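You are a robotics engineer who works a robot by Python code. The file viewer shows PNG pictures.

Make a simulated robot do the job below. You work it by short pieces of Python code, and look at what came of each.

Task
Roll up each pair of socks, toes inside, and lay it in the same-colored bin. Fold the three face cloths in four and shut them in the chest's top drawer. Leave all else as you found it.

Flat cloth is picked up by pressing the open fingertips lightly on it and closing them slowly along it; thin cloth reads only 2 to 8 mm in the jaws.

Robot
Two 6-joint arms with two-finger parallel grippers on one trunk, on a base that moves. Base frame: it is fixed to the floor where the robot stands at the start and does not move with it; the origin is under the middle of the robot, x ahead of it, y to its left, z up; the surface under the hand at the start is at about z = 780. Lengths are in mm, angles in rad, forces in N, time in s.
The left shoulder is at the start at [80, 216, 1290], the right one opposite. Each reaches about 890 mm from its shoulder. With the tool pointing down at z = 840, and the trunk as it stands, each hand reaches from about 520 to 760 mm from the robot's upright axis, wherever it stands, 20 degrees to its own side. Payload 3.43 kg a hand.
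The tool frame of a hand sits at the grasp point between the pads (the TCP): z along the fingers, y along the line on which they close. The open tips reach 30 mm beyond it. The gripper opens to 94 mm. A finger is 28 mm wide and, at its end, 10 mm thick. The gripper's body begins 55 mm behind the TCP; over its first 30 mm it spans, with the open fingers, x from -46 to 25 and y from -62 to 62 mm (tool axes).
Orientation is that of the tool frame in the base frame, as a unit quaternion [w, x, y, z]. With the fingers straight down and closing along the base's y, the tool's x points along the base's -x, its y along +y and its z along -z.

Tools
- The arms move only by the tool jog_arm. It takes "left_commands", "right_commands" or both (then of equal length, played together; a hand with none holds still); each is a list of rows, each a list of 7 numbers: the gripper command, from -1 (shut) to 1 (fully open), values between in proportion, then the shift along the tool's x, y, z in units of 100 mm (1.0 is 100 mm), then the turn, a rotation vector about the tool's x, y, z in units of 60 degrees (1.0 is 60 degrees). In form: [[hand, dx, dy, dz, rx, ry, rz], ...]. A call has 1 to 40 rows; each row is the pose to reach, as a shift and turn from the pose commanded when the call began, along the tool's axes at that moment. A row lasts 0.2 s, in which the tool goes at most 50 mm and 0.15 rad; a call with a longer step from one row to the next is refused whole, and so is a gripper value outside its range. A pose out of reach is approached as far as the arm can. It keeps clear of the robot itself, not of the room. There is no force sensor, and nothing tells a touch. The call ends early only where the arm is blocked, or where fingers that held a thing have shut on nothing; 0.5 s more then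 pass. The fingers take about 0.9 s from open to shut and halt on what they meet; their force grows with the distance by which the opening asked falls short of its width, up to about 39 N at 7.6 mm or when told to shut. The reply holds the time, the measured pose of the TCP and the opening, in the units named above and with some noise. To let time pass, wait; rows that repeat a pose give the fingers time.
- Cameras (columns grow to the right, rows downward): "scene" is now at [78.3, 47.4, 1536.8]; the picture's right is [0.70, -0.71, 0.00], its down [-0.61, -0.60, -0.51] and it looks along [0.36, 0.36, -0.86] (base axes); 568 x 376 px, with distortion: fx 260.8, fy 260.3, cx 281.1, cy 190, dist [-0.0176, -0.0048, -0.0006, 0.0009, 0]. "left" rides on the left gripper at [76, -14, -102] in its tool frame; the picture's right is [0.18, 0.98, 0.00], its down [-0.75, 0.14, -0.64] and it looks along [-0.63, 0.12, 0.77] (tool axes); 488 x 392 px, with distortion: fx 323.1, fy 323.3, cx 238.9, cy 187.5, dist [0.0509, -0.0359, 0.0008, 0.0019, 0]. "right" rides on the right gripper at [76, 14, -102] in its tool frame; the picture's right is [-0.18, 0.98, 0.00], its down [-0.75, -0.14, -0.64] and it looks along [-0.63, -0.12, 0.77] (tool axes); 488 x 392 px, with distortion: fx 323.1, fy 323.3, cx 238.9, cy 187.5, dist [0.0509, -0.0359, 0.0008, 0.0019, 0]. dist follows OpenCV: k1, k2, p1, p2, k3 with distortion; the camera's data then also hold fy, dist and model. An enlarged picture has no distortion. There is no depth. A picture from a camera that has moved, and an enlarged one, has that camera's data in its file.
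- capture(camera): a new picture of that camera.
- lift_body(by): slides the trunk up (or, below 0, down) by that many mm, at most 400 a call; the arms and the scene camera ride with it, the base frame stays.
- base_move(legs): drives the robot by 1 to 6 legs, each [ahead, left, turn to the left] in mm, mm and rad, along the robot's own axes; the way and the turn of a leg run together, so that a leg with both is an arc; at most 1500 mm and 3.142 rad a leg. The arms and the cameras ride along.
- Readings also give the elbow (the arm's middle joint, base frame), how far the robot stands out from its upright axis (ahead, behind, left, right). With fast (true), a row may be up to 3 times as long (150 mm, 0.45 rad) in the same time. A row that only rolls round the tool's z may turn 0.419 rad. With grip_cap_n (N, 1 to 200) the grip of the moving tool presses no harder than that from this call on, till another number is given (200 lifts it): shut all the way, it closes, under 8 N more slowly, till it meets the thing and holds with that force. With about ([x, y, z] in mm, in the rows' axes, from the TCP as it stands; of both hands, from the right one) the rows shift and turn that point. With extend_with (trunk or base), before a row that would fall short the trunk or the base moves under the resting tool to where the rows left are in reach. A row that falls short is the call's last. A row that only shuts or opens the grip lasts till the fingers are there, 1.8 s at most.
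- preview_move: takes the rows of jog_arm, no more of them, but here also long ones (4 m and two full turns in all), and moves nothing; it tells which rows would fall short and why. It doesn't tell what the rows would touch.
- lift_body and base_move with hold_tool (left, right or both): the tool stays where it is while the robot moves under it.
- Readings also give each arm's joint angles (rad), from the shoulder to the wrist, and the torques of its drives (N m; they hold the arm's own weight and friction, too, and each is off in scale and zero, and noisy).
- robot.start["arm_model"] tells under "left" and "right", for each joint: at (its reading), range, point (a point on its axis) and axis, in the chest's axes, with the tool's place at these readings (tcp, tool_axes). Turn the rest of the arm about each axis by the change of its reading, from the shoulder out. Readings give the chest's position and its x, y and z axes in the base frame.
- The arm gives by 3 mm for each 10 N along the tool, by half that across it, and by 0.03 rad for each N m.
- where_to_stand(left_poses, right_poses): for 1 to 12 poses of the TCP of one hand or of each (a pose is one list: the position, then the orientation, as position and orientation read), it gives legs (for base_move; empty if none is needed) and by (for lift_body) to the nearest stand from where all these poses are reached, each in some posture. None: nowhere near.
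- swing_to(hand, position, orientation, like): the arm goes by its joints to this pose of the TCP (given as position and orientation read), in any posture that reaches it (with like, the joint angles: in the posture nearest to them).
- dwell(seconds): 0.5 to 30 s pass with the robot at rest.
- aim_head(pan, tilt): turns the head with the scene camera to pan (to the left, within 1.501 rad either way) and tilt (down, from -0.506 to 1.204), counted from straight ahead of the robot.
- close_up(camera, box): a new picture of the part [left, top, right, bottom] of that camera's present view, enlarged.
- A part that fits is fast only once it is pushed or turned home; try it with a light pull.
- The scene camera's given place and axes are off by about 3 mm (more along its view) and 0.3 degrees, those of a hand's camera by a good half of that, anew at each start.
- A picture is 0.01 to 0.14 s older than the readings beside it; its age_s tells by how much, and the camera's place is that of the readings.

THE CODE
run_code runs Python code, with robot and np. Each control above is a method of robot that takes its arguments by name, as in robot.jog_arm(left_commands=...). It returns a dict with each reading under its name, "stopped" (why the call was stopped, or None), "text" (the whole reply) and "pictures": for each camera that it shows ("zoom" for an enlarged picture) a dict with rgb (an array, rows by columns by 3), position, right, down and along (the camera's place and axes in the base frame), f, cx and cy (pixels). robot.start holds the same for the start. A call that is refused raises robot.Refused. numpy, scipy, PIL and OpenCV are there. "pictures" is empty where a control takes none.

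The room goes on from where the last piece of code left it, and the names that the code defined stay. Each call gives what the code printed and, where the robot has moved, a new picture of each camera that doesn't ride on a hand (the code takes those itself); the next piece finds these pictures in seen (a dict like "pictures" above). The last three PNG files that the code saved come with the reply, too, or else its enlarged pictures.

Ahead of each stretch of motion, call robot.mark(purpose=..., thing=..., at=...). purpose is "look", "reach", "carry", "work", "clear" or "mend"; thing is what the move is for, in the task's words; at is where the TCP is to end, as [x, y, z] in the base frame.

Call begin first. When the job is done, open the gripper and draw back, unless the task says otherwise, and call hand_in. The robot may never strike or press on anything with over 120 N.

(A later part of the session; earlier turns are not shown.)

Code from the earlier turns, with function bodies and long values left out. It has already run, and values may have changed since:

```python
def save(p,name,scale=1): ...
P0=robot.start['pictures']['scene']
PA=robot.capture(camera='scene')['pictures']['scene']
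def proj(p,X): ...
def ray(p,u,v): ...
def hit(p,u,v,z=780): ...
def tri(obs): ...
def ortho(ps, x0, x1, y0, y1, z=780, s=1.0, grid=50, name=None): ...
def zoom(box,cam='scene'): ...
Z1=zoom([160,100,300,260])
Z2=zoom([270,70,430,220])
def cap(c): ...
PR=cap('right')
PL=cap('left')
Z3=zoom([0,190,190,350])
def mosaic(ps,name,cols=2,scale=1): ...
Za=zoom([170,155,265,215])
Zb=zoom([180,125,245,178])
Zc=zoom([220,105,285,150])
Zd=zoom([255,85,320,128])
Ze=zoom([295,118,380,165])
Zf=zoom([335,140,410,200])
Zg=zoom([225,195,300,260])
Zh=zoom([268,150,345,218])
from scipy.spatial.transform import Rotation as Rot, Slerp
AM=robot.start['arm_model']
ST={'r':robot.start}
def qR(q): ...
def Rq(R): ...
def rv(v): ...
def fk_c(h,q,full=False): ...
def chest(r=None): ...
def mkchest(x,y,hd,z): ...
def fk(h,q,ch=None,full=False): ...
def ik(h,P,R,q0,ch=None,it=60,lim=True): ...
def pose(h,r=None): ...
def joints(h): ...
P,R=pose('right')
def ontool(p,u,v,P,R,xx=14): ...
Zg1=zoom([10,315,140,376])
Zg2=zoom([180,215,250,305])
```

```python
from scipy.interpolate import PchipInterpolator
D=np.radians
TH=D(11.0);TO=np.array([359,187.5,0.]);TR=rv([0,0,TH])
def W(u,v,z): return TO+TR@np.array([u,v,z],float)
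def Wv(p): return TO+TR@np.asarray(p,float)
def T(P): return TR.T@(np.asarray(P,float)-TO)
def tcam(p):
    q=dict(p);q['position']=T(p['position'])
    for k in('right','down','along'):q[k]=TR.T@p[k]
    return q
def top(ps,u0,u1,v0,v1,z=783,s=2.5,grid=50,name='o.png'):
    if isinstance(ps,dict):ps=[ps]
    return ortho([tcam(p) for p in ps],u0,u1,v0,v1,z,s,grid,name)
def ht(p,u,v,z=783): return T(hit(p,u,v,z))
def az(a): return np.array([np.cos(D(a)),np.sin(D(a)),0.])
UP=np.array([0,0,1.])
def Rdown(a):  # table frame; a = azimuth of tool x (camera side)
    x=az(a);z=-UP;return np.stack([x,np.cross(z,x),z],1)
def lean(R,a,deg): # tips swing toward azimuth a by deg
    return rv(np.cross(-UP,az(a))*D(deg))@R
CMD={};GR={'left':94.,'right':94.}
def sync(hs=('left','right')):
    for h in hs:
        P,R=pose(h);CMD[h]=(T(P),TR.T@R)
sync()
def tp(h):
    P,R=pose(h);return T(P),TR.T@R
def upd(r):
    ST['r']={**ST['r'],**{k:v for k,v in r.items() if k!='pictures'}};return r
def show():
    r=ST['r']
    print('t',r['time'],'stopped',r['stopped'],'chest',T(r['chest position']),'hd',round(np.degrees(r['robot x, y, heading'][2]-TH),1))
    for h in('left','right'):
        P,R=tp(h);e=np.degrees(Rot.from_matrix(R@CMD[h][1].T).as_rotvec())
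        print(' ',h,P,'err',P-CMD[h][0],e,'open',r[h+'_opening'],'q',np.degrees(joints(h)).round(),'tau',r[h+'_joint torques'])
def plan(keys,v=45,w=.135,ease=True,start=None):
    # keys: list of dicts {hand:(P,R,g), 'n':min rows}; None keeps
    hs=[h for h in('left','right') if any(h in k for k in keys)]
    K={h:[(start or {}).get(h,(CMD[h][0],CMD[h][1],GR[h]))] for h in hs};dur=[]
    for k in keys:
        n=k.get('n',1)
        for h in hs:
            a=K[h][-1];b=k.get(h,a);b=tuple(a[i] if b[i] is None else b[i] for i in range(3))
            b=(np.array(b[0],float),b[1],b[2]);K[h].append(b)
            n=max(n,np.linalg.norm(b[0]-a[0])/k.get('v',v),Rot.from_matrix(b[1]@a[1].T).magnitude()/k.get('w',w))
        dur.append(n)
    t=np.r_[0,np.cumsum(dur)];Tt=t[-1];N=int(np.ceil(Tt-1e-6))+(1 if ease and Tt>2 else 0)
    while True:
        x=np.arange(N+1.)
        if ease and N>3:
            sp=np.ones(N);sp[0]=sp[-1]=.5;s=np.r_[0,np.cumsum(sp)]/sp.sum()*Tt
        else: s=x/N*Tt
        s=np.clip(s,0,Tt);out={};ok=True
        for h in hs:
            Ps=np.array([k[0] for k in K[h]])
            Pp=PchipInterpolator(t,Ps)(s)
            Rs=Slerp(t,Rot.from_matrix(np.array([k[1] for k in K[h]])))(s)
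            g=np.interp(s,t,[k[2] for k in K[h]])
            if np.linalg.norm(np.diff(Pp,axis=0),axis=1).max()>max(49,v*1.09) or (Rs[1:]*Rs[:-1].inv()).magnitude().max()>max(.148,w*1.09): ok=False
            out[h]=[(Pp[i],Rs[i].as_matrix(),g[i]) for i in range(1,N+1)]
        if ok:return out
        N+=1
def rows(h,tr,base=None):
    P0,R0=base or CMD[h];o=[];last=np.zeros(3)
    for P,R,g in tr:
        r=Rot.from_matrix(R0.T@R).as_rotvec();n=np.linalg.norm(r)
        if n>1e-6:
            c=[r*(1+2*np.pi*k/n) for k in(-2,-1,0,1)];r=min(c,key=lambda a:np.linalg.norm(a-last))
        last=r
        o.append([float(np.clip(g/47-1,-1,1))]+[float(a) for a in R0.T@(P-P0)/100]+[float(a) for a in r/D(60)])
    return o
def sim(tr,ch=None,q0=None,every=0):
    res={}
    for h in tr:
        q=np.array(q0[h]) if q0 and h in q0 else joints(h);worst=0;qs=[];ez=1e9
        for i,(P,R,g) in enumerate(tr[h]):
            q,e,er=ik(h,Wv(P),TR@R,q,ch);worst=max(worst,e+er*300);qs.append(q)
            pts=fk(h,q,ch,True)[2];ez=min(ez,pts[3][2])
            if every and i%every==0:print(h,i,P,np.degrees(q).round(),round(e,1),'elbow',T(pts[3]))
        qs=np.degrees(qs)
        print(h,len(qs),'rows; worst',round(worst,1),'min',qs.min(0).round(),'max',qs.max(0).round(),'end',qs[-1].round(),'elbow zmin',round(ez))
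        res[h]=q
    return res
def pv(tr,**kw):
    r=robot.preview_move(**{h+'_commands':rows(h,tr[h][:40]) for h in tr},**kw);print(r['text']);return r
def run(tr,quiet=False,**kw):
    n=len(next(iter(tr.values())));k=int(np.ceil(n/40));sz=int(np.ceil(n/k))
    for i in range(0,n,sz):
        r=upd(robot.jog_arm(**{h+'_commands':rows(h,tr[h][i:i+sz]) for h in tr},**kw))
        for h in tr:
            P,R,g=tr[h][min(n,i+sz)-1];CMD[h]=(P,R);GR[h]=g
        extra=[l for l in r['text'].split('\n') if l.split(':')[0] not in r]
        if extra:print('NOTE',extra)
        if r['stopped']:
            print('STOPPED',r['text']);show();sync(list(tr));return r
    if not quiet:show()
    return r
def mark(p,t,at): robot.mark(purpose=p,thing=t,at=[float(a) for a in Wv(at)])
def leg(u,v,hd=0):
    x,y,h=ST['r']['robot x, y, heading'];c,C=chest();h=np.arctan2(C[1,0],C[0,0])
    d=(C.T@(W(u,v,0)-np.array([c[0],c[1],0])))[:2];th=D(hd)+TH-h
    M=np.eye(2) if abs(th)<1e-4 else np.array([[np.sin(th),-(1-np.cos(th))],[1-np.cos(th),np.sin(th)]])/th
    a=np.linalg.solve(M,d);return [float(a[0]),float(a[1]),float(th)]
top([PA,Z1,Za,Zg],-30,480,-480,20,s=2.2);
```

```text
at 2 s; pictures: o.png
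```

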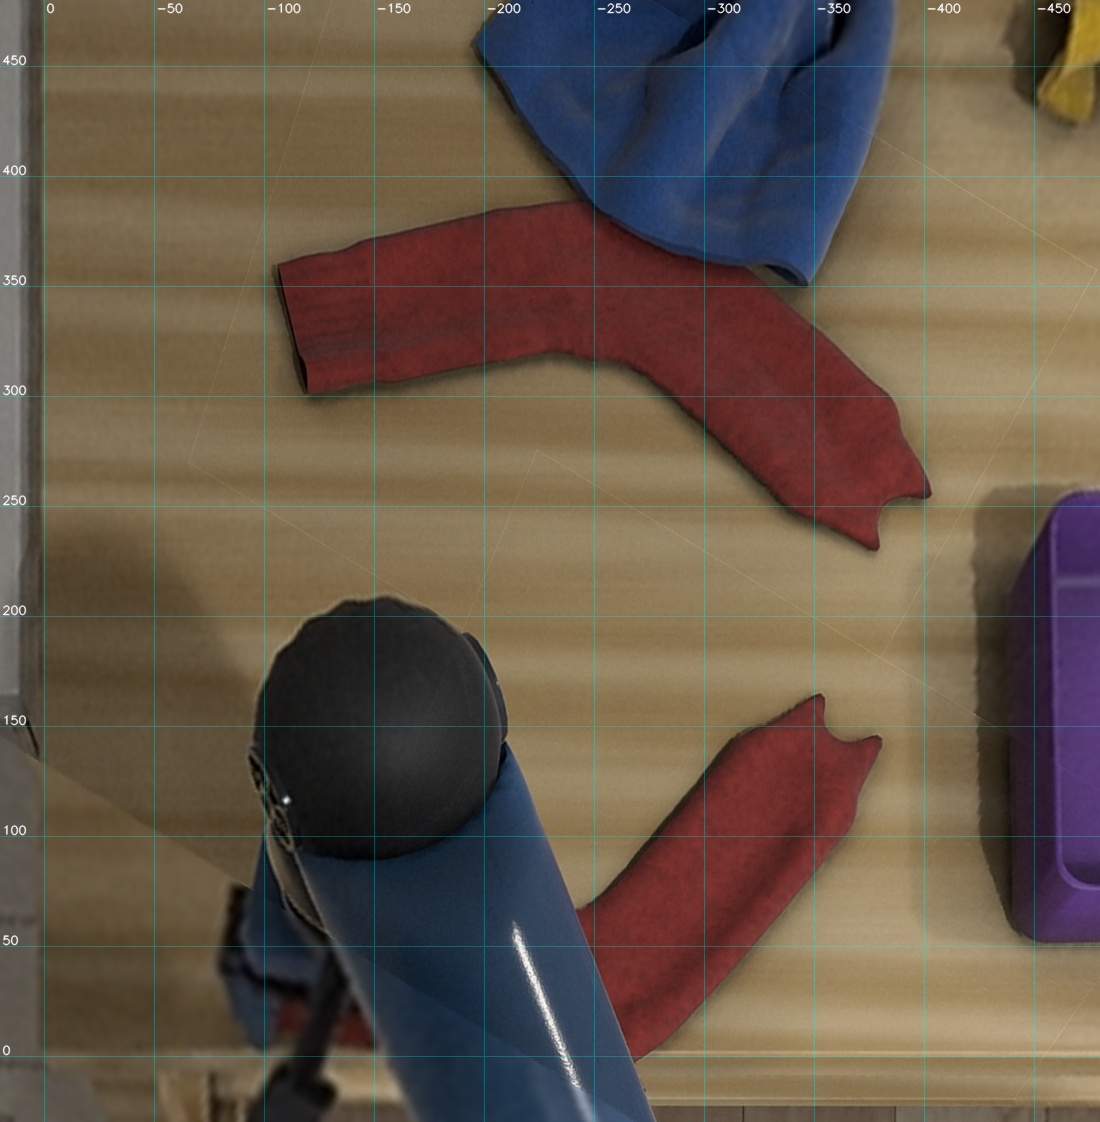

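```python
def chT(u,v,hd=0,z=None):
    z=z or chest()[0][2];p=W(u,v,z);return p,rv([0,0,TH+D(hd)])
def before(P,R,chn):
    # table pose now that becomes (P,R) once the chest stands at chn
    c,C=chest();c2,C2=chn
    Pw=C@(C2.T@(Wv(P)-c2))+c;Rw=C@C2.T@TR@R
    return T(Pw),TR.T@Rw
ch1=chT(-330,-240)
hl=before([62,-112,890],Rdown(109),ch1);hr=before([142,-332,890],Rdown(-71),ch1)
print(hl[0],hr[0],leg(-330,-240))
tr=plan([{'left':(CMD['left'][0]+[5,-10,60],CMD['left'][1],94),'right':(CMD['right'][0]+[10,-25,45],rv([0,0,D(25)])@CMD['right'][1],88)},{'left':(*hl,70),'right':(*hr,70)}])
q=sim(tr);pv(tr)
st={'left':(np.array([62,-112,890.]),Rdown(109),70),'right':(np.array([142,-332,890.]),Rdown(-71),70)}
t2=plan([{'left':([50,-112,810],None,None),'right':([130,-332,810],None,None)},
 {'left':([90,-112,930],None,None),'right':([160,-332,930],None,None)},
 {'left':([400,-125,930],Rdown(76),None),'right':([340,-350,930],Rdown(-104),None)},
 {'left':([290,-130,820],lean(Rdown(76),-14,45),None),'right':([230,-350,820],lean(Rdown(-104),-14,45),None)}],start=st)
sim(t2,ch1,q,every=3);
```

```text
[ 21.2 -64.7 889.9] [  57.8 -295.9  890. ] [69.73893931347473, -118.5583900886446, 0.19198622271937618]
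left 16 rows; worst 129.1 min [ -16.   -9.    0.  124.   -0. -115.  -57.] max [  41.    3.    0.  135.    0. -114.  -39.] end [ -16.    3.    0.  126.    0. -115.  -55.] elbow zmin 926
right 16 rows; worst 85.8 min [ -38.    9.    0.  107.    0. -115.  -91.] max [ -18.   15.    0.  112.    0. -115.   35.] end [ -18.   15.    0.  110.    0. -115.  -91.] elbow zmin 938
left hand would fall short: row 2, 3, 4, 5, 6, 7, 8, 9, 10, 11, 12, 13, 14, 15, 16 (row 2: joint 5 at its end (1 is at the shoulder); short by 18.0 mm and 0.0 rad; the last pose is in reach with the trunk moved by 100.0 mm; with extend_with the robot looks for a place from which the rows are in reach)
right hand would fall short: row 2, 3, 4, 5, 6, 7, 8, 9, 10, 11, 12, 13, 14, 15, 16 (row 2: joint 5 at its end (1 is at the shoulder); short by 18.0 mm and 0.122 rad; the last pose is in reach with the trunk moved by 50.0 mm; with extend_with the robot looks for a place from which the rows are in reach)
left 0 [  57.2 -112.   862.5] [ -16.   -1.    0.  124.    0. -115.  -55.] 28.5 elbow [-218.6  -33.4  927.7]
left 3 [  55.  -112.   835.6] [ -16.   -3.    0.  120.    0. -115.  -55.] 9.2 elbow [-232.1  -29.7  926.7]
left 6 [  96.9 -112.1  930. ] [ -14.   12.    0.  125.    0. -115.  -58.] 78.0 elbow [-143.7  -51.3  943.2]
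left 9 [ 206.  -115.3  930. ] [ -11.   25.    0.  102.    0. -115.  -72.] 42.3 elbow [-65.6 -61.2 978.6]
left 12 [ 340.7 -121.   930. ] [  -9.   46.    0.   63.    0. -109.  -85.] 0.0 elbow [  32.7  -70.7 1065.7]
left 15 [ 400.  -125.2  929.9] [ -9.  60.   0.  34.   0. -94. -95.] 0.0 elbow [  79.6  -75.3 1144.3]
left 18 [ 386.9 -127.6  904.8] [ -9.  41.   0.  66.   2. -88. -95.] 0.0 elbow [  12.   -64.4 1040.8]
left 21 [ 336.1 -129.4  851. ] [ -9.  20.   0.  86.   3. -70. -95.] 0.0 elbow [-92.7 -49.9 963. ]
left 24 rows; worst 192.1 min [ -16.   -5.    0.   34.    0. -115.  -95.] max [ -9.  60.   0. 127.   3. -57. -55.] end [-10.   8.   0.  94.   3. -57. -95.] elbow zmin 926
right 0 [ 137.5 -332.   862.5] [ -18.   12.    0.  107.    0. -115.  -91.] 16.1 elbow [-143.2 -421.6  943.9]
right 3 [ 133.9 -332.   835.6] [ -18.   10.    0.  105.    0. -115.  -91.] 0.0 elbow [-155.  -425.1  940.1]
right 6 [ 164.7 -332.1  930. ] [ -17.   21.    0.  109.    0. -115.  -91.] 54.1 elbow [ -92.1 -408.6  965.6]
right 9 [ 230.  -337.5  930. ] [ -14.   29.    0.   94.    0. -115.  -83.] 30.8 elbow [ -46.9 -405.7  992.3]
right 12 [ 306.7 -346.   930. ] [ -11.   40.    0.   74.    0. -114.  -75.] 0.0 elbow [   7.8 -404.9 1038.2]
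right 15 [ 339.9 -350.   929.9] [ -10.   45.    0.   64.   -1. -109.  -66.] 0.0 elbow [  29.1 -404.8 1062.1]
right 18 [ 321.8 -350.   904.8] [-13.  31.   0.  84.  -9. -98. -65.] 0.0 elbow [ -37.6 -404.8  999. ]
right 21 [ 269.8 -350.   851. ] [-19.  12.   0.  97. -19. -79. -59.] 0.0 elbow [-143.1 -419.8  944.1]
right 24 rows; worst 133.3 min [ -23.    2.    0.   64.  -27. -115.  -92.] max [-10.  46.   0. 111.   0. -67. -51.] end [-23.   2.   0. 101. -27. -67. -51.] elbow zmin 930
at 2 s; pictures: scene
```

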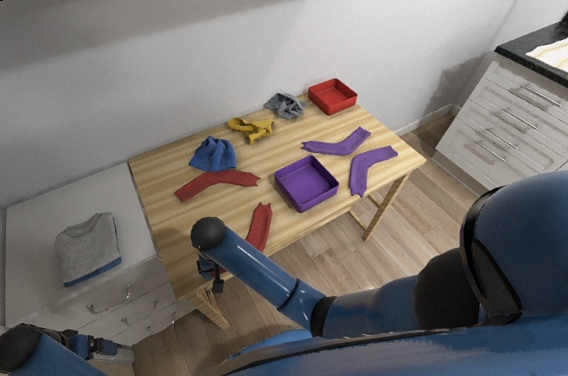

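```python
mark('reach','red socks',[58,-211,907])
upd(robot.lift_body(by=80))
upd(robot.base_move(legs=[leg(-330,-240)]));sync();show()
print(ST['r']['stands out'],ST['r']['robot x, y, heading'])
upd(robot.aim_head(pan=0.0,tilt=1.0))
S=cap('scene')
def zt(u0,u1,v0,v1,z=785,S=None,cam='scene'):
    S=S or cap(cam)
    uv=proj(S,[W(u,v,zz) for u in(u0,u1) for v in(v0,v1) for zz in np.atleast_1d(z)])
    h,w=S['rgb'].shape[:2]
    return zoom([max(0,uv[:,0].min()),max(0,uv[:,1].min()),min(w,uv[:,0].max()),min(h,uv[:,1].max())],cam)
Z=zt(-30,480,-480,20,S=S)
top([S,Z],-30,480,-480,20,s=2.2);
```

```text
t 5.2 stopped None chest [-331.1 -241.3 1370.4] hd -0.2
  left [-38.3 160.6 889.8] err [0. 0. 0.] [0. 0. 0.] open 94.0 q [  41.  -10.    0.  122.    0. -112.  -41.] tau [-0.27, 5.09, 0.05, 7.22, -0.11, 0.07, 0.08]
  right [  57.1 -210.7  907.4] err [0. 0. 0.] [0. 0. 0.] open 94.0 q [ -39.    8.    0.  105.    0. -114.   39.] tau [-0.11, 8.7, -0.26, 9.45, 0.11, -0.05, 0.06]
[440.0, 400.0, 460.0, 370.0] [79.1, -107.5, 0.189]
at 6 s; pictures: scene, o.png
```

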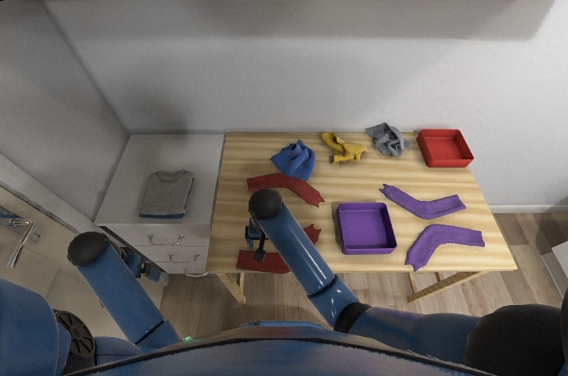

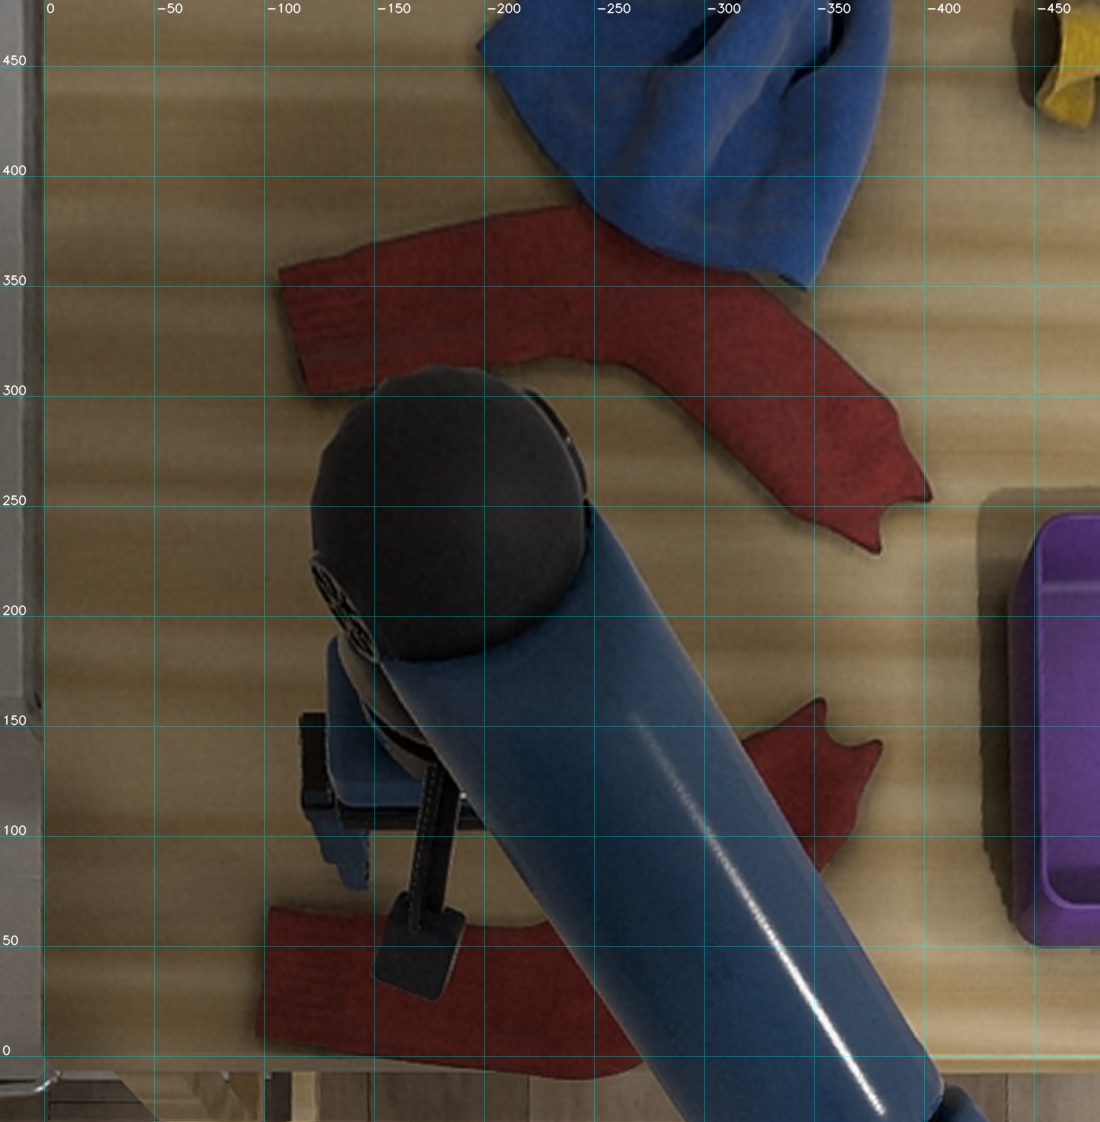

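```python
S1,Zr=S,Z
n19=az(19)
pL=np.array([58,-123,0.]);pR=np.array([139,-330,0.])
tr=plan([{'left':([40,-90,870],Rdown(117),60),'right':([125,-315,875],Rdown(-85),56)},
         {'left':(pL+UP*832,Rdown(109),54),'right':(pR+UP*832,Rdown(-71),52),'n':2.5}])
sim(tr)
mark('reach','near red sock',pR+UP*832)
run(tr)
PL=cap('left');PR=cap('right')
mosaic([PL,PR],'m1.png',2,1.5)
a=top([PL],-30,200,-220,-20,s=3,grid=20,name='o1.png');b=top([PR],20,250,-430,-230,s=3,grid=20,name='o2.png')
```

```text
left 16 rows; worst 0.0 min [ -17.  -15.    0.  107.   -0. -112.  -53.] max [  39.   -5.    0.  126.   -0. -102.  -41.] end [ -17.   -5.    0.  107.   -0. -102.  -53.] elbow zmin 1006
right 16 rows; worst 0.0 min [ -38.    7.    0.   91.    0. -114.  -91.] max [ -18.    9.    0.  106.    0. -100.   34.] end [ -18.    9.    0.   91.    0. -100.  -91.] elbow zmin 1016
t 10.1 stopped None chest [-331.7 -240.6 1370.4] hd -0.1
  left [  57.  -122.8  832. ] err [-1.   0.2  0. ] [ 0.1 -0.1 -0.1] open 55.0 q [ -17.   -5.    0.  107.   -0. -102.  -54.] tau [-0.38, 6.99, -0.06, 7.19, 0.02, 0.15, 0.12]
  right [ 138.7 -329.9  832.2] err [-0.3  0.1  0.2] [ 0.2 -0.1  0.1] open 53.0 q [ -18.    9.    0.   92.    0. -100.  -91.] tau [-0.46, 8.54, 0.0, 10.16, -0.11, -0.04, 0.09]
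at 10 s; pictures: scene, m1.png, o1.png, o2.png
```

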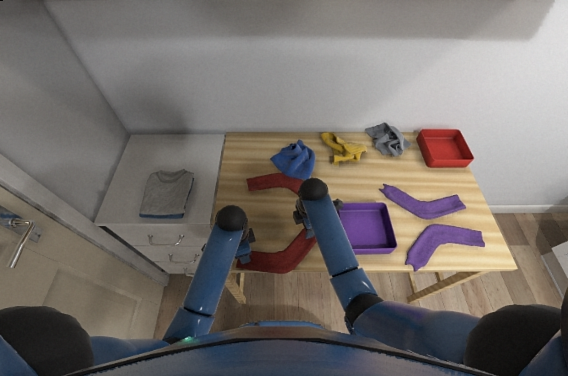

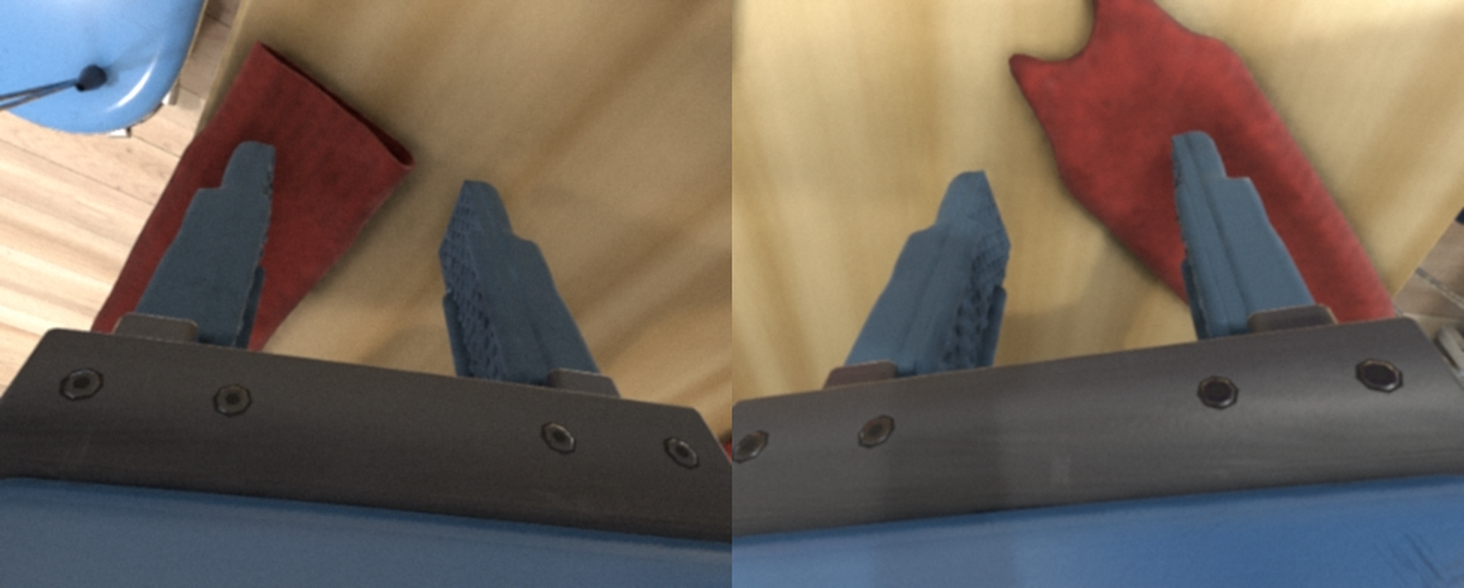

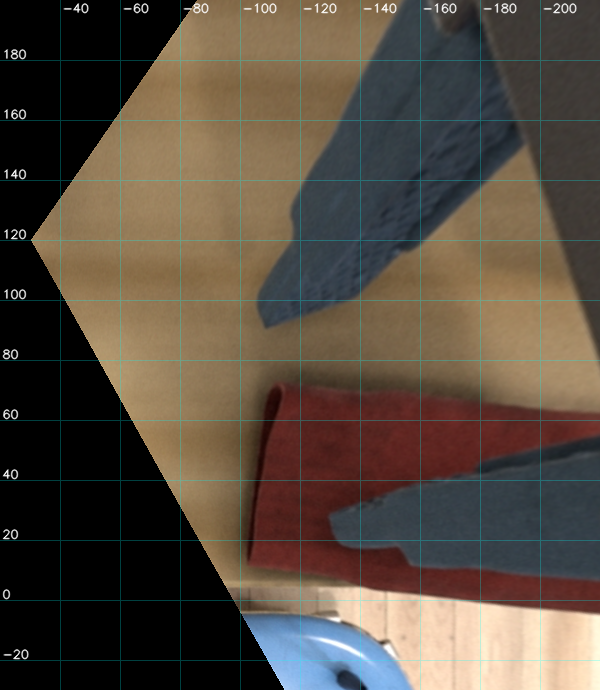

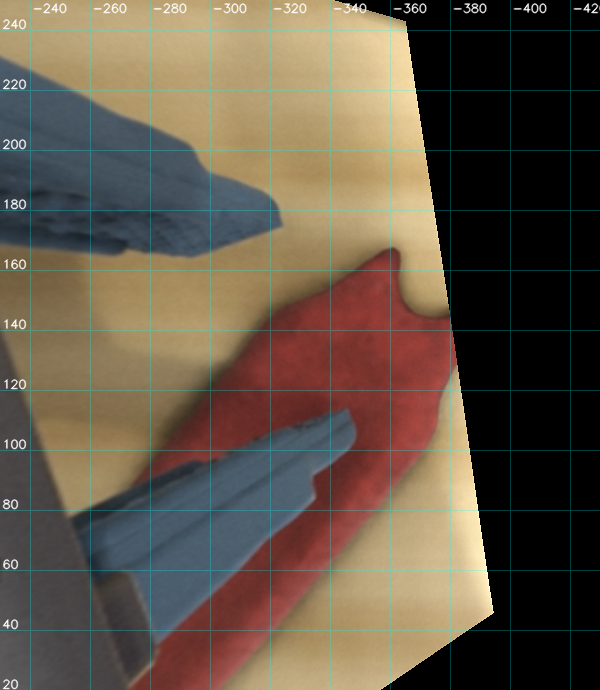

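```python
pL=np.array([62,-132,0.]);pR=np.array([142,-336,0.])
tr=plan([{'left':(pL+UP*818,None,None),'right':(pR+UP*818,None,None),'n':2},{'left':(pL+UP*810,None,None),'right':(pR+UP*810,None,None),'n':2}])
run(tr)
PL=cap('left');PR=cap('right')
mosaic([PL,PR],'m1.png',2,1.5)
```

```text
t 11.2 stopped None chest [-332.8 -240.6 1370.6] hd -0.1
  left [  61.  -132.   812.4] err [-1.   0.   2.4] [-0.1 -0.1 -0.1] open 55.0 q [-19.  -4.   0. 103.   0. -98. -52.] tau [0.0, 5.88, 0.01, 5.8, 0.14, 0.14, 0.05]
  right [ 141.6 -335.1  812.4] err [-0.4  0.9  2.4] [ 0.1 -0.1  0.1] open 53.0 q [-17.   9.   0.  87.   0. -96. -92.] tau [-0.41, 8.02, -0.18, 7.69, 0.03, 0.19, 0.05]
at 11 s; pictures: scene, m1.png
```

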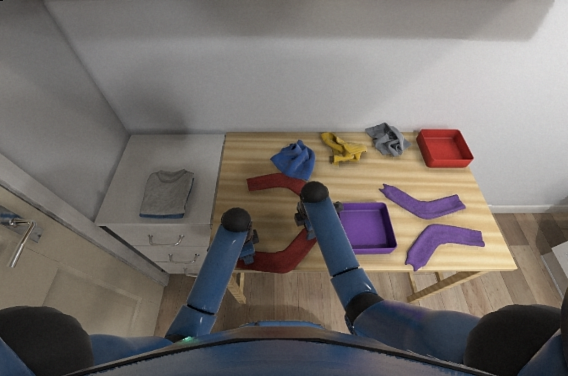

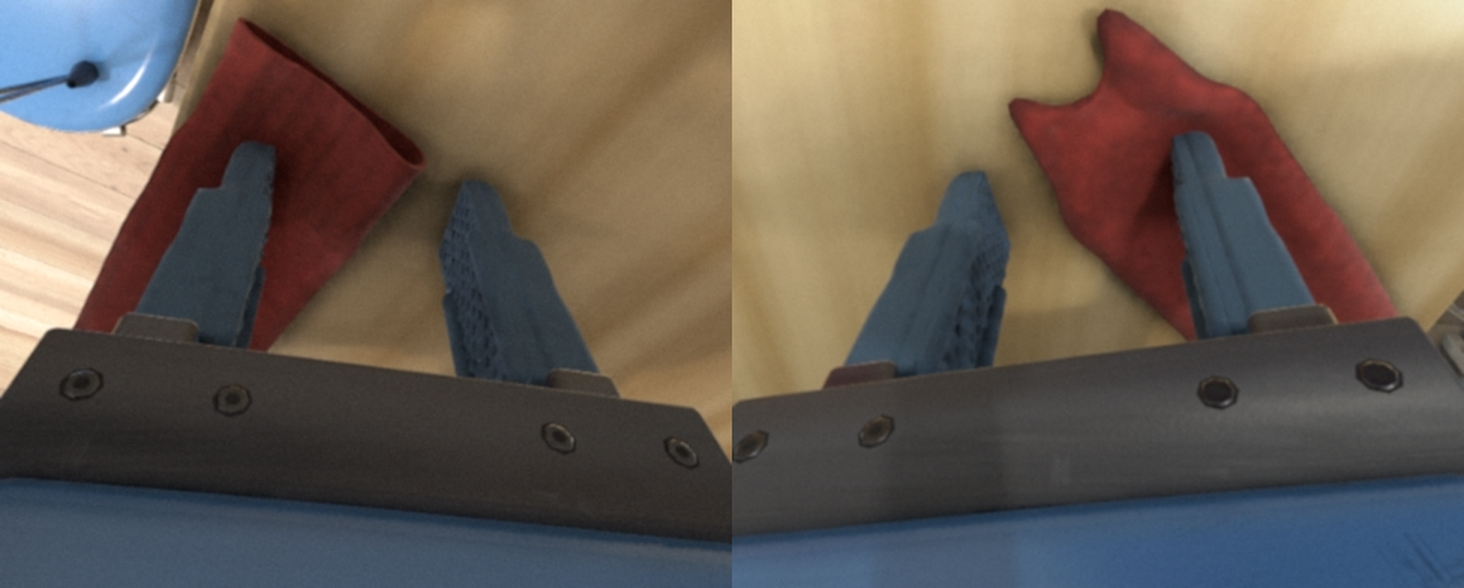

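```python
def pinch(spec,step=7,dz=0.7,keep=.8):
    # spec: hand -> unit vector from the pushing finger toward the pinning finger (or None for an even close)
    n=int(np.ceil(max(GR[h] for h in spec)/step));tr={}
    for h,d in spec.items():
        P,R=CMD[h];g0=GR[h];d=np.zeros(3) if d is None else np.asarray(d)
        tr[h]=[]
        for i in range(1,n+3):
            g=g0*max(0,1-i/n);f=np.clip((i-1)/n,0,1)
            tr[h].append((P+d*keep*(g0-6)/2*f+UP*dz,R,g))
    return tr
run(pinch({'left':-n19,'right':-n19}))
PL=cap('left');PR=cap('right')
mosaic([PL,PR],'m1.png',2,1.5)
```

```text
t 14.0 stopped None chest [-332.1 -240.6 1370.4] hd -0.1
  left [  43.5 -137.9  812.5] err [-0.4  0.3  1.8] [-0.1 -0.1 -0. ] open 3.1 q [-21.  -6.   0. 105.   0. -99. -50.] tau [0.08, 5.27, -0.07, 6.11, 0.09, -0.15, 0.11]
  right [ 124.4 -340.9  812.4] err [-0.2  1.1  1.7] [0.1 0.1 0.1] open 3.1 q [-17.   6.   0.  91.   0. -97. -92.] tau [0.16, 6.72, -0.16, 7.99, -0.01, -0.3, 0.02]
at 14 s; pictures: scene, m1.png
```

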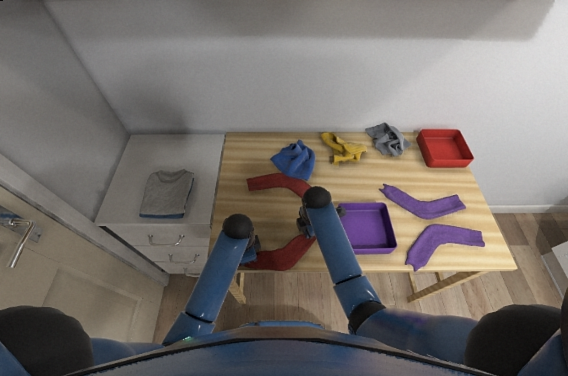

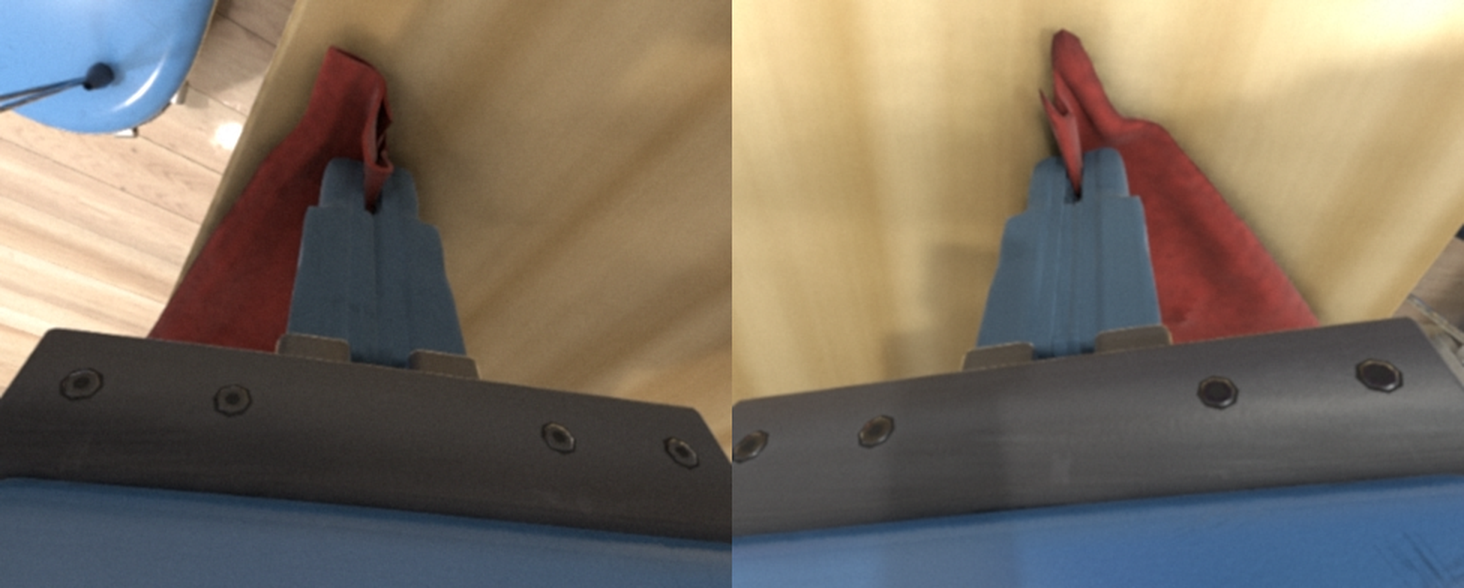

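```python
def tip(p,R,g=None): return (np.array(p,float)-30*R[:,2],R,g)
c1=np.array([-.264,-.964,0]);m1=np.array([.964,-.264,0]);k1=np.array([305,-126,0.])
def onR1(c,m,z): return k1+c*c1+m*m1+UP*z
RL=lean(Rdown(74.7),-15.3,30);RR=lean(Rdown(-105.3),-15.3,30)
keys=[{'left':tip([60,-136,850],lean(Rdown(107),17,5)),'right':tip([136,-339,850],lean(Rdown(-73),17,5))},
      {'left':tip([170,-140,895],lean(Rdown(95),5,20)),'right':tip([190,-354,895],lean(Rdown(-85),5,20))},
      {'left':tip(onR1(14,110,895),RL),'right':tip(onR1(230,110,895),RR)}]
tr=plan(keys,v=35);sim(tr)
mark('carry','near red sock',keys[-1]['right'][0])
run(tr)
S=cap('scene');Z=zt(250,480,-450,-80,z=[780,920],S=S)
PL=cap('left');PR=cap('right')
mosaic([PL,PR],'m1.png',2,1.5);save(Z,'z.png',2)
```

```text
left 13 rows; worst 0.0 min [ -22.   -7.    0.   63.   -8. -106.  -94.] max [-11.  35.   0. 117.   2. -67. -50.] end [-11.  35.   0.  63.   2. -67. -94.] elbow zmin 1006
right 13 rows; worst 0.0 min [ -17.    5.    0.   79.  -14. -104.  -91.] max [-13.  25.   0. 110.   0. -77. -62.] end [-13.  25.   0.  79. -14. -77. -62.] elbow zmin 1013
t 17.1 stopped None chest [-332.1 -240.7 1370.4] hd -0.1
  left [ 392.  -164.6  921.6] err [-0.9 -0.   0.6] [-0.1  0.2 -0. ] open 3.1 q [-12.  35.   0.  63.   2. -68. -94.] tau [-0.38, 18.69, 0.04, 8.41, -0.11, 0.58, 0.07]
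  right [ 335.4 -371.6  921.5] err [-0.5  1.2  0.5] [ 0.  -0.   0.4] open 3.1 q [-13.  25.   0.  80. -14. -78. -63.] tau [-0.16, 13.07, -0.08, 10.87, -0.35, 0.36, 0.03]
at 17 s; pictures: scene, m1.png, z.png
```

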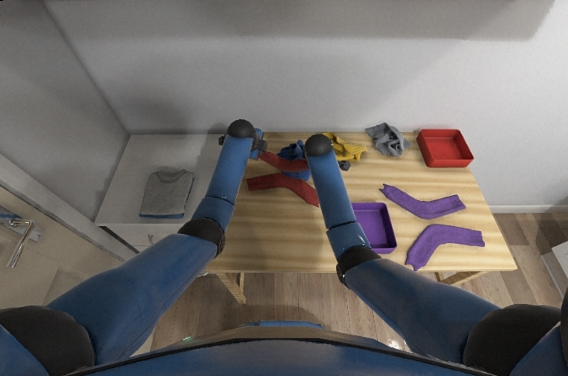

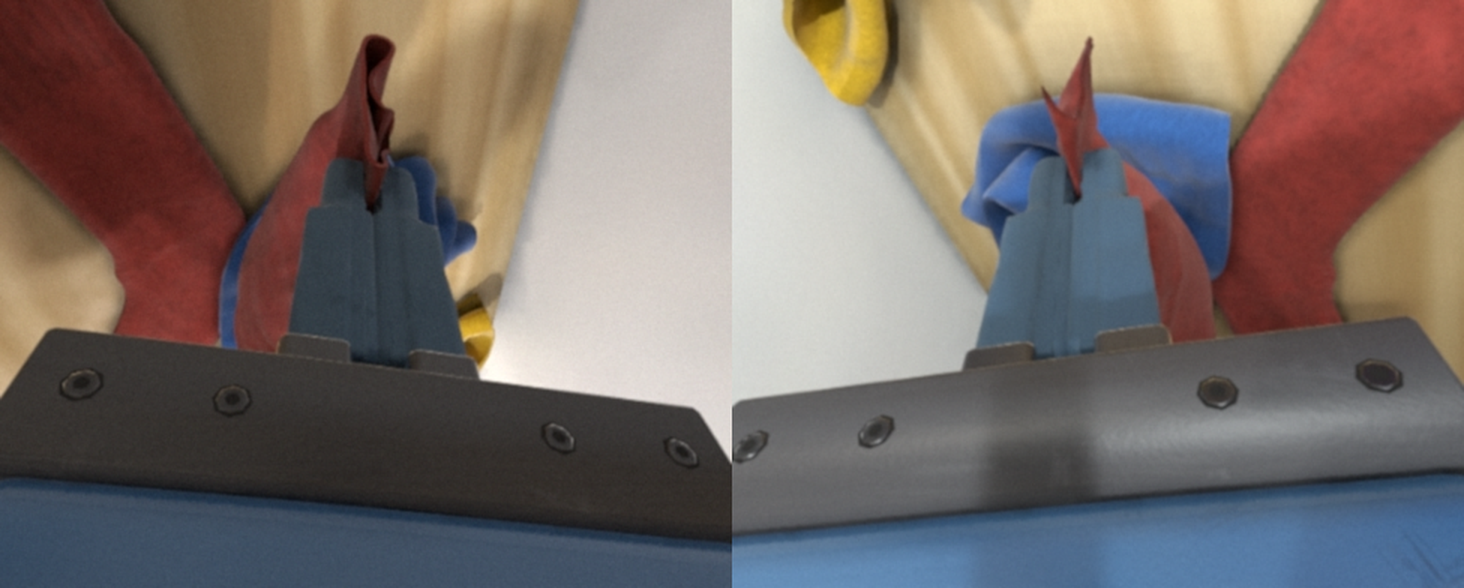

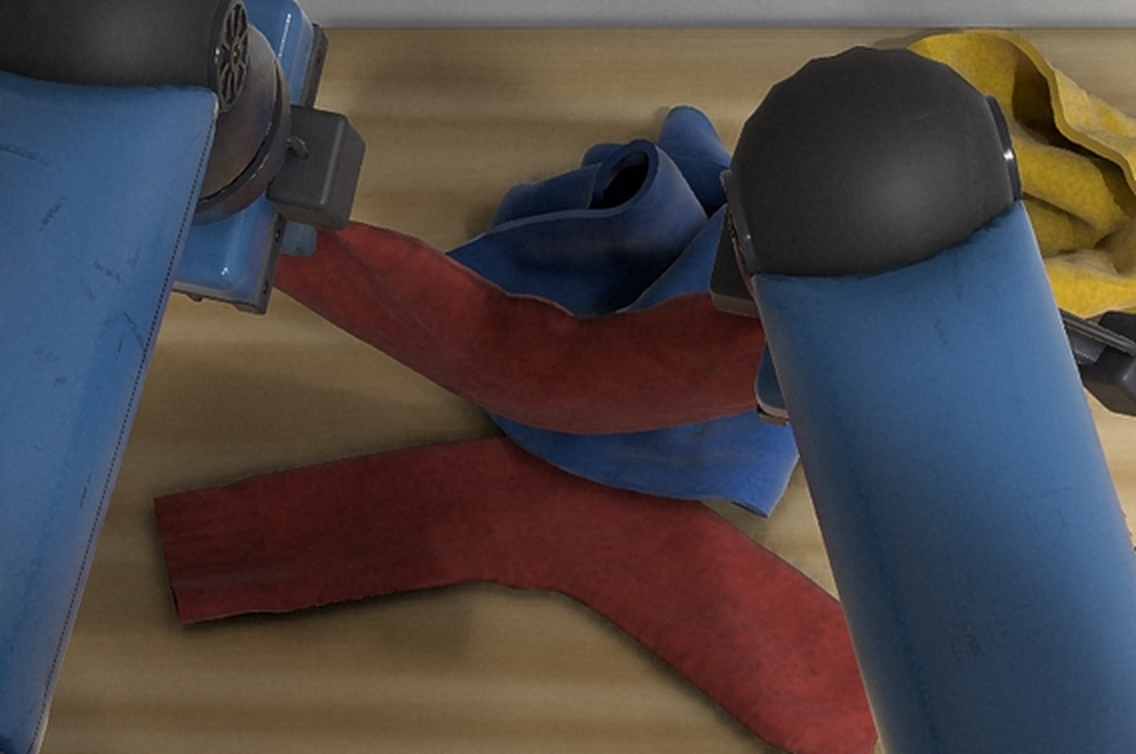

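```python
def trit(obs):
    X,e=tri(obs);return T(X),np.round(e,1)
for uv in[(237,310),(237,345)]:
    print(trit([(Z,570/2,432/2),(PL,uv[0]/1.5,uv[1]/1.5)]))
print(trit([(Z,570/2,432/2),(PR,(1216-732)/1.5,335/1.5)]))
for z in(800,820,840,860):
    p=ht(Z,285,216,z)+[4,-7,0];print(z,p,(p-k1)@c1,(p-k1)@m1)
```

```text
(array([ 363.6, -271.5,  822.4]), array([3.8, 3.8]))
(array([ 353.6, -272.1,  840.8]), array([7., 7.]))
(array([ 351.9, -268.8,  842.3]), array([6., 6.]))
800 [ 379.9 -277.6  800. ] 126.34203422374041 112.22152898704388
820 [ 365.1 -276.9  820. ] 129.56847744309246 97.71501242312227
840 [ 350.2 -276.1  840. ] 132.79492066244453 83.20849585920068
860 [ 335.3 -275.4  860. ] 136.02136388179656 68.70197929527914
at 17 s; pictures: none, as the robot has not moved
```

```python
def RLR(l): return lean(Rdown(74.7),-15.3,l),lean(Rdown(-105.3),-15.3,l)
def kk(m,z,l,**k):
    a,b=RLR(l);return {'left':tip(onR1(13,m,z),a),'right':tip(onR1(231,m,z),b),**k}
keys=[kk(135,868,40),kk(122,842,47,v=20),kk(85,820,50,v=18),kk(48,800,50,v=18)]
tr=plan(keys,v=25);sim(tr)
run(tr)
S=cap('scene');Z=zt(200,480,-450,-80,z=[780,820],S=S)
PL=cap('left');PR=cap('right')
mosaic([PL,PR],'m1.png',2,1.5);save(Z,'z.png',2)
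```

```text
left 9 rows; worst 0.0 min [-11.  14.   0.  55.   2. -61. -99.] max [-10.  35.   0.  69.   7. -33. -94.] end [-10.  14.   0.  69.   7. -33. -99.] elbow zmin 1028
right 9 rows; worst 0.0 min [-21.   7.   0.  72. -38. -72. -61.] max [-13.  24.   0.  78. -16. -48. -37.] end [-21.   7.   0.  78. -38. -48. -37.] elbow zmin 1016
t 19.4 stopped None chest [-331.5 -240.6 1370.4] hd -0.1
  left [ 324.9 -144.7  818.8] err [-0.8  0.4 -0.5] [-0.1 -0.  -0.1] open 3.1 q [-10.  14.   0.  69.   7. -33. -99.] tau [0.14, 13.0, -0.05, 8.4, 0.03, 0.95, 0.03]
  right [ 267.6 -354.4  819.5] err [-0.5  0.9  0.2] [-0.1  0.   0.1] open 3.1 q [-21.   7.   0.  78. -38. -48. -37.] tau [0.16, 9.56, -0.19, 10.33, -0.66, 0.38, -0.04]
at 20 s; pictures: scene, m1.png, z.png
```

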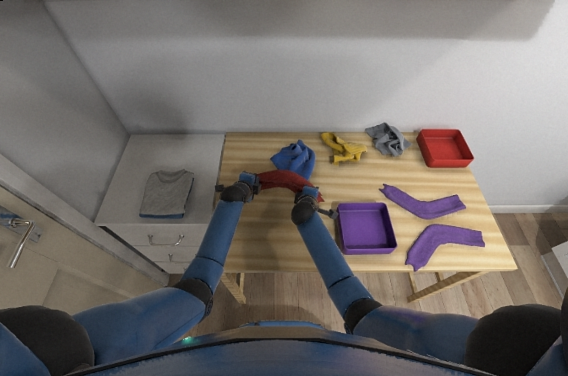

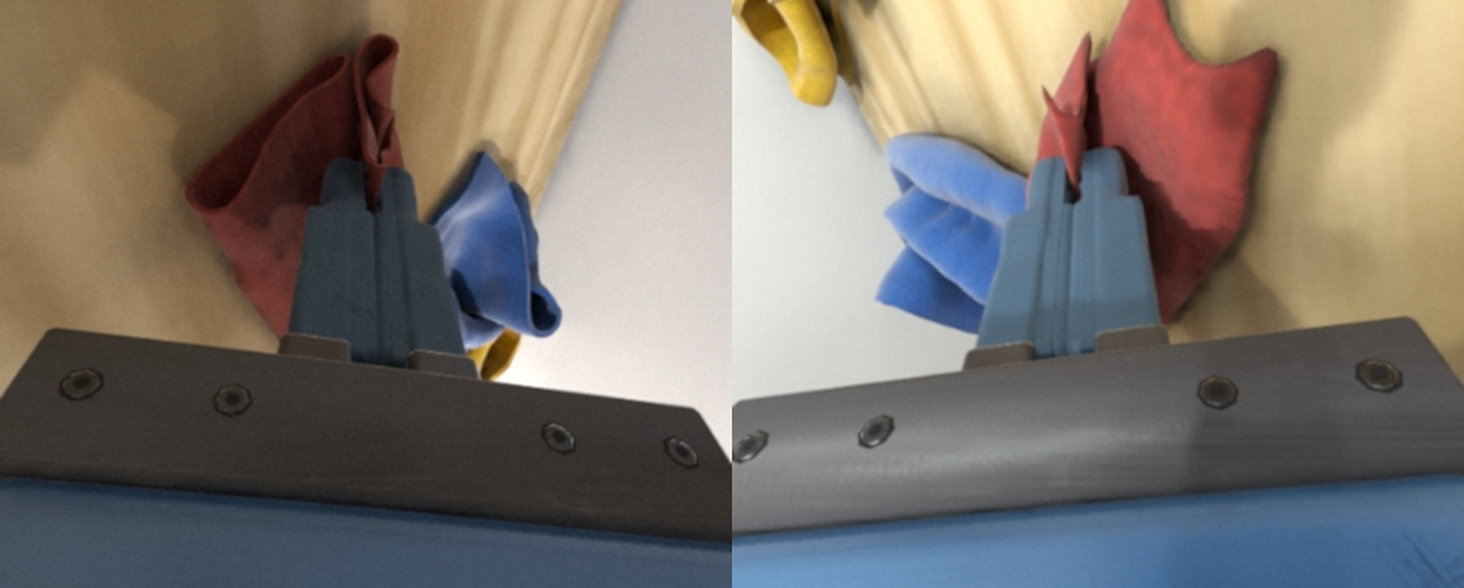

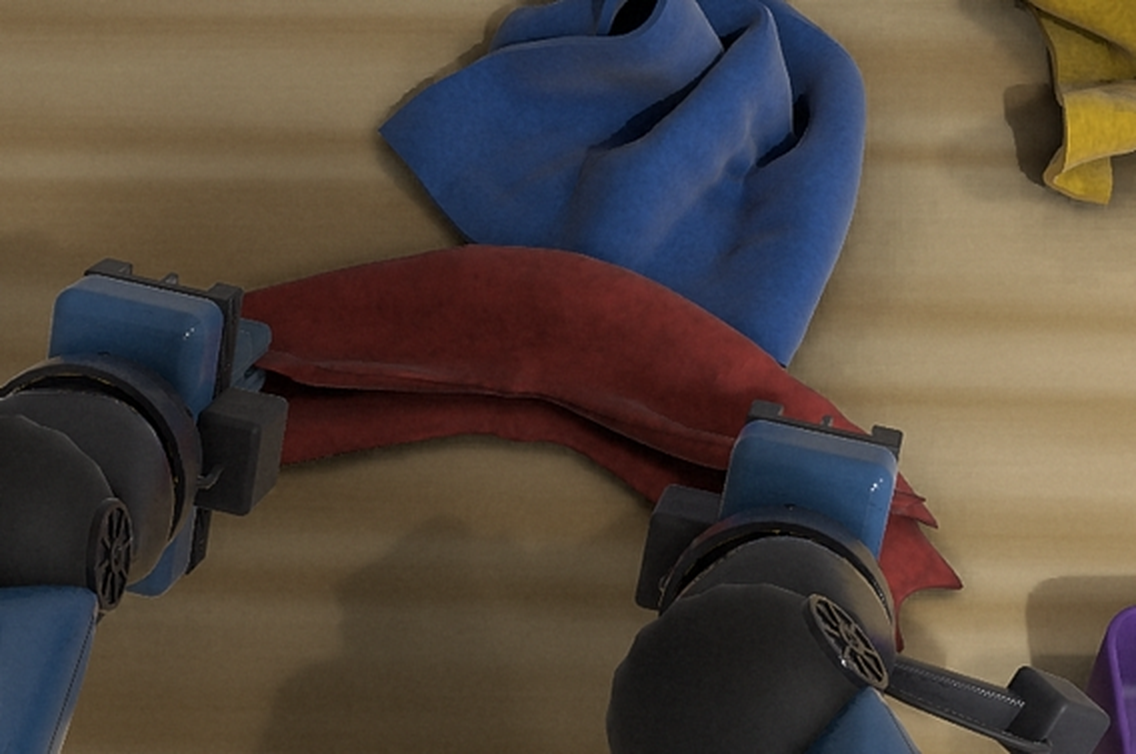

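```python
a,b=RLR(50)
tl=onR1(16,31,798);trr=onR1(234,30,798)
run(plan([{'left':tip(tl,a),'right':tip(trr,b),'n':2}]),quiet=True)
mark('clear','near red sock',trr+[-60,0,100])
ya=-a[:,1] if a[2,1]<0 else a[:,1]   # toward the upper finger
keys=[{'left':tip(tl+ya*8,a,26),'right':tip(trr+ya*8,b,26),'n':3},
      {'left':tip(tl+ya*8-a[:,2]*45,a,34),'right':tip(trr+ya*8-b[:,2]*45,b,34),'n':2.5},
      {'left':tip(tl+[-90,30,75],a,50),'right':tip(trr+[-90,-50,120],b,50)}]
tr=plan(keys,v=40);sim(tr);run(tr)
S=cap('scene');Z=zt(200,480,-450,-80,z=[780,820],S=S)
save(Z,'z.png',2);top([S,Z],150,480,-460,-60,s=2.6);
```

```text
left 10 rows; worst 0.0 min [-11.  -5.   0.  72.   6. -50. -99.] max [ -8.  12.   0. 105.   7. -34. -98.] end [ -8.  -5.   0. 105.   7. -50. -99.] elbow zmin 1006
right 10 rows; worst 0.0 min [-26. -12.   0.  80. -38. -66. -53.] max [-20.   5.   0. 119. -29. -49. -36.] end [-20. -12.   0. 119. -29. -66. -53.] elbow zmin 1006
t 26.7 stopped None chest [-332.1 -240.6 1370.4] hd -0.1
  left [ 217.5 -113.2  892.7] err [-1.   0.4  0.4] [-0.  -0.1 -0.1] open 50.3 q [ -8.  -6.   0. 105.   7. -50. -99.] tau [-0.11, 7.19, 0.03, 8.2, 0.02, 1.0, 0.07]
  right [ 159.1 -403.1  937.8] err [-0.9  0.4  0.5] [ 0.1 -0.1  0.3] open 50.7 q [-20. -12.   0. 119. -29. -66. -53.] tau [-0.48, 4.8, -0.02, 10.1, -0.82, 0.59, 0.11]
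at 27 s; pictures: scene, z.png, o.png
```

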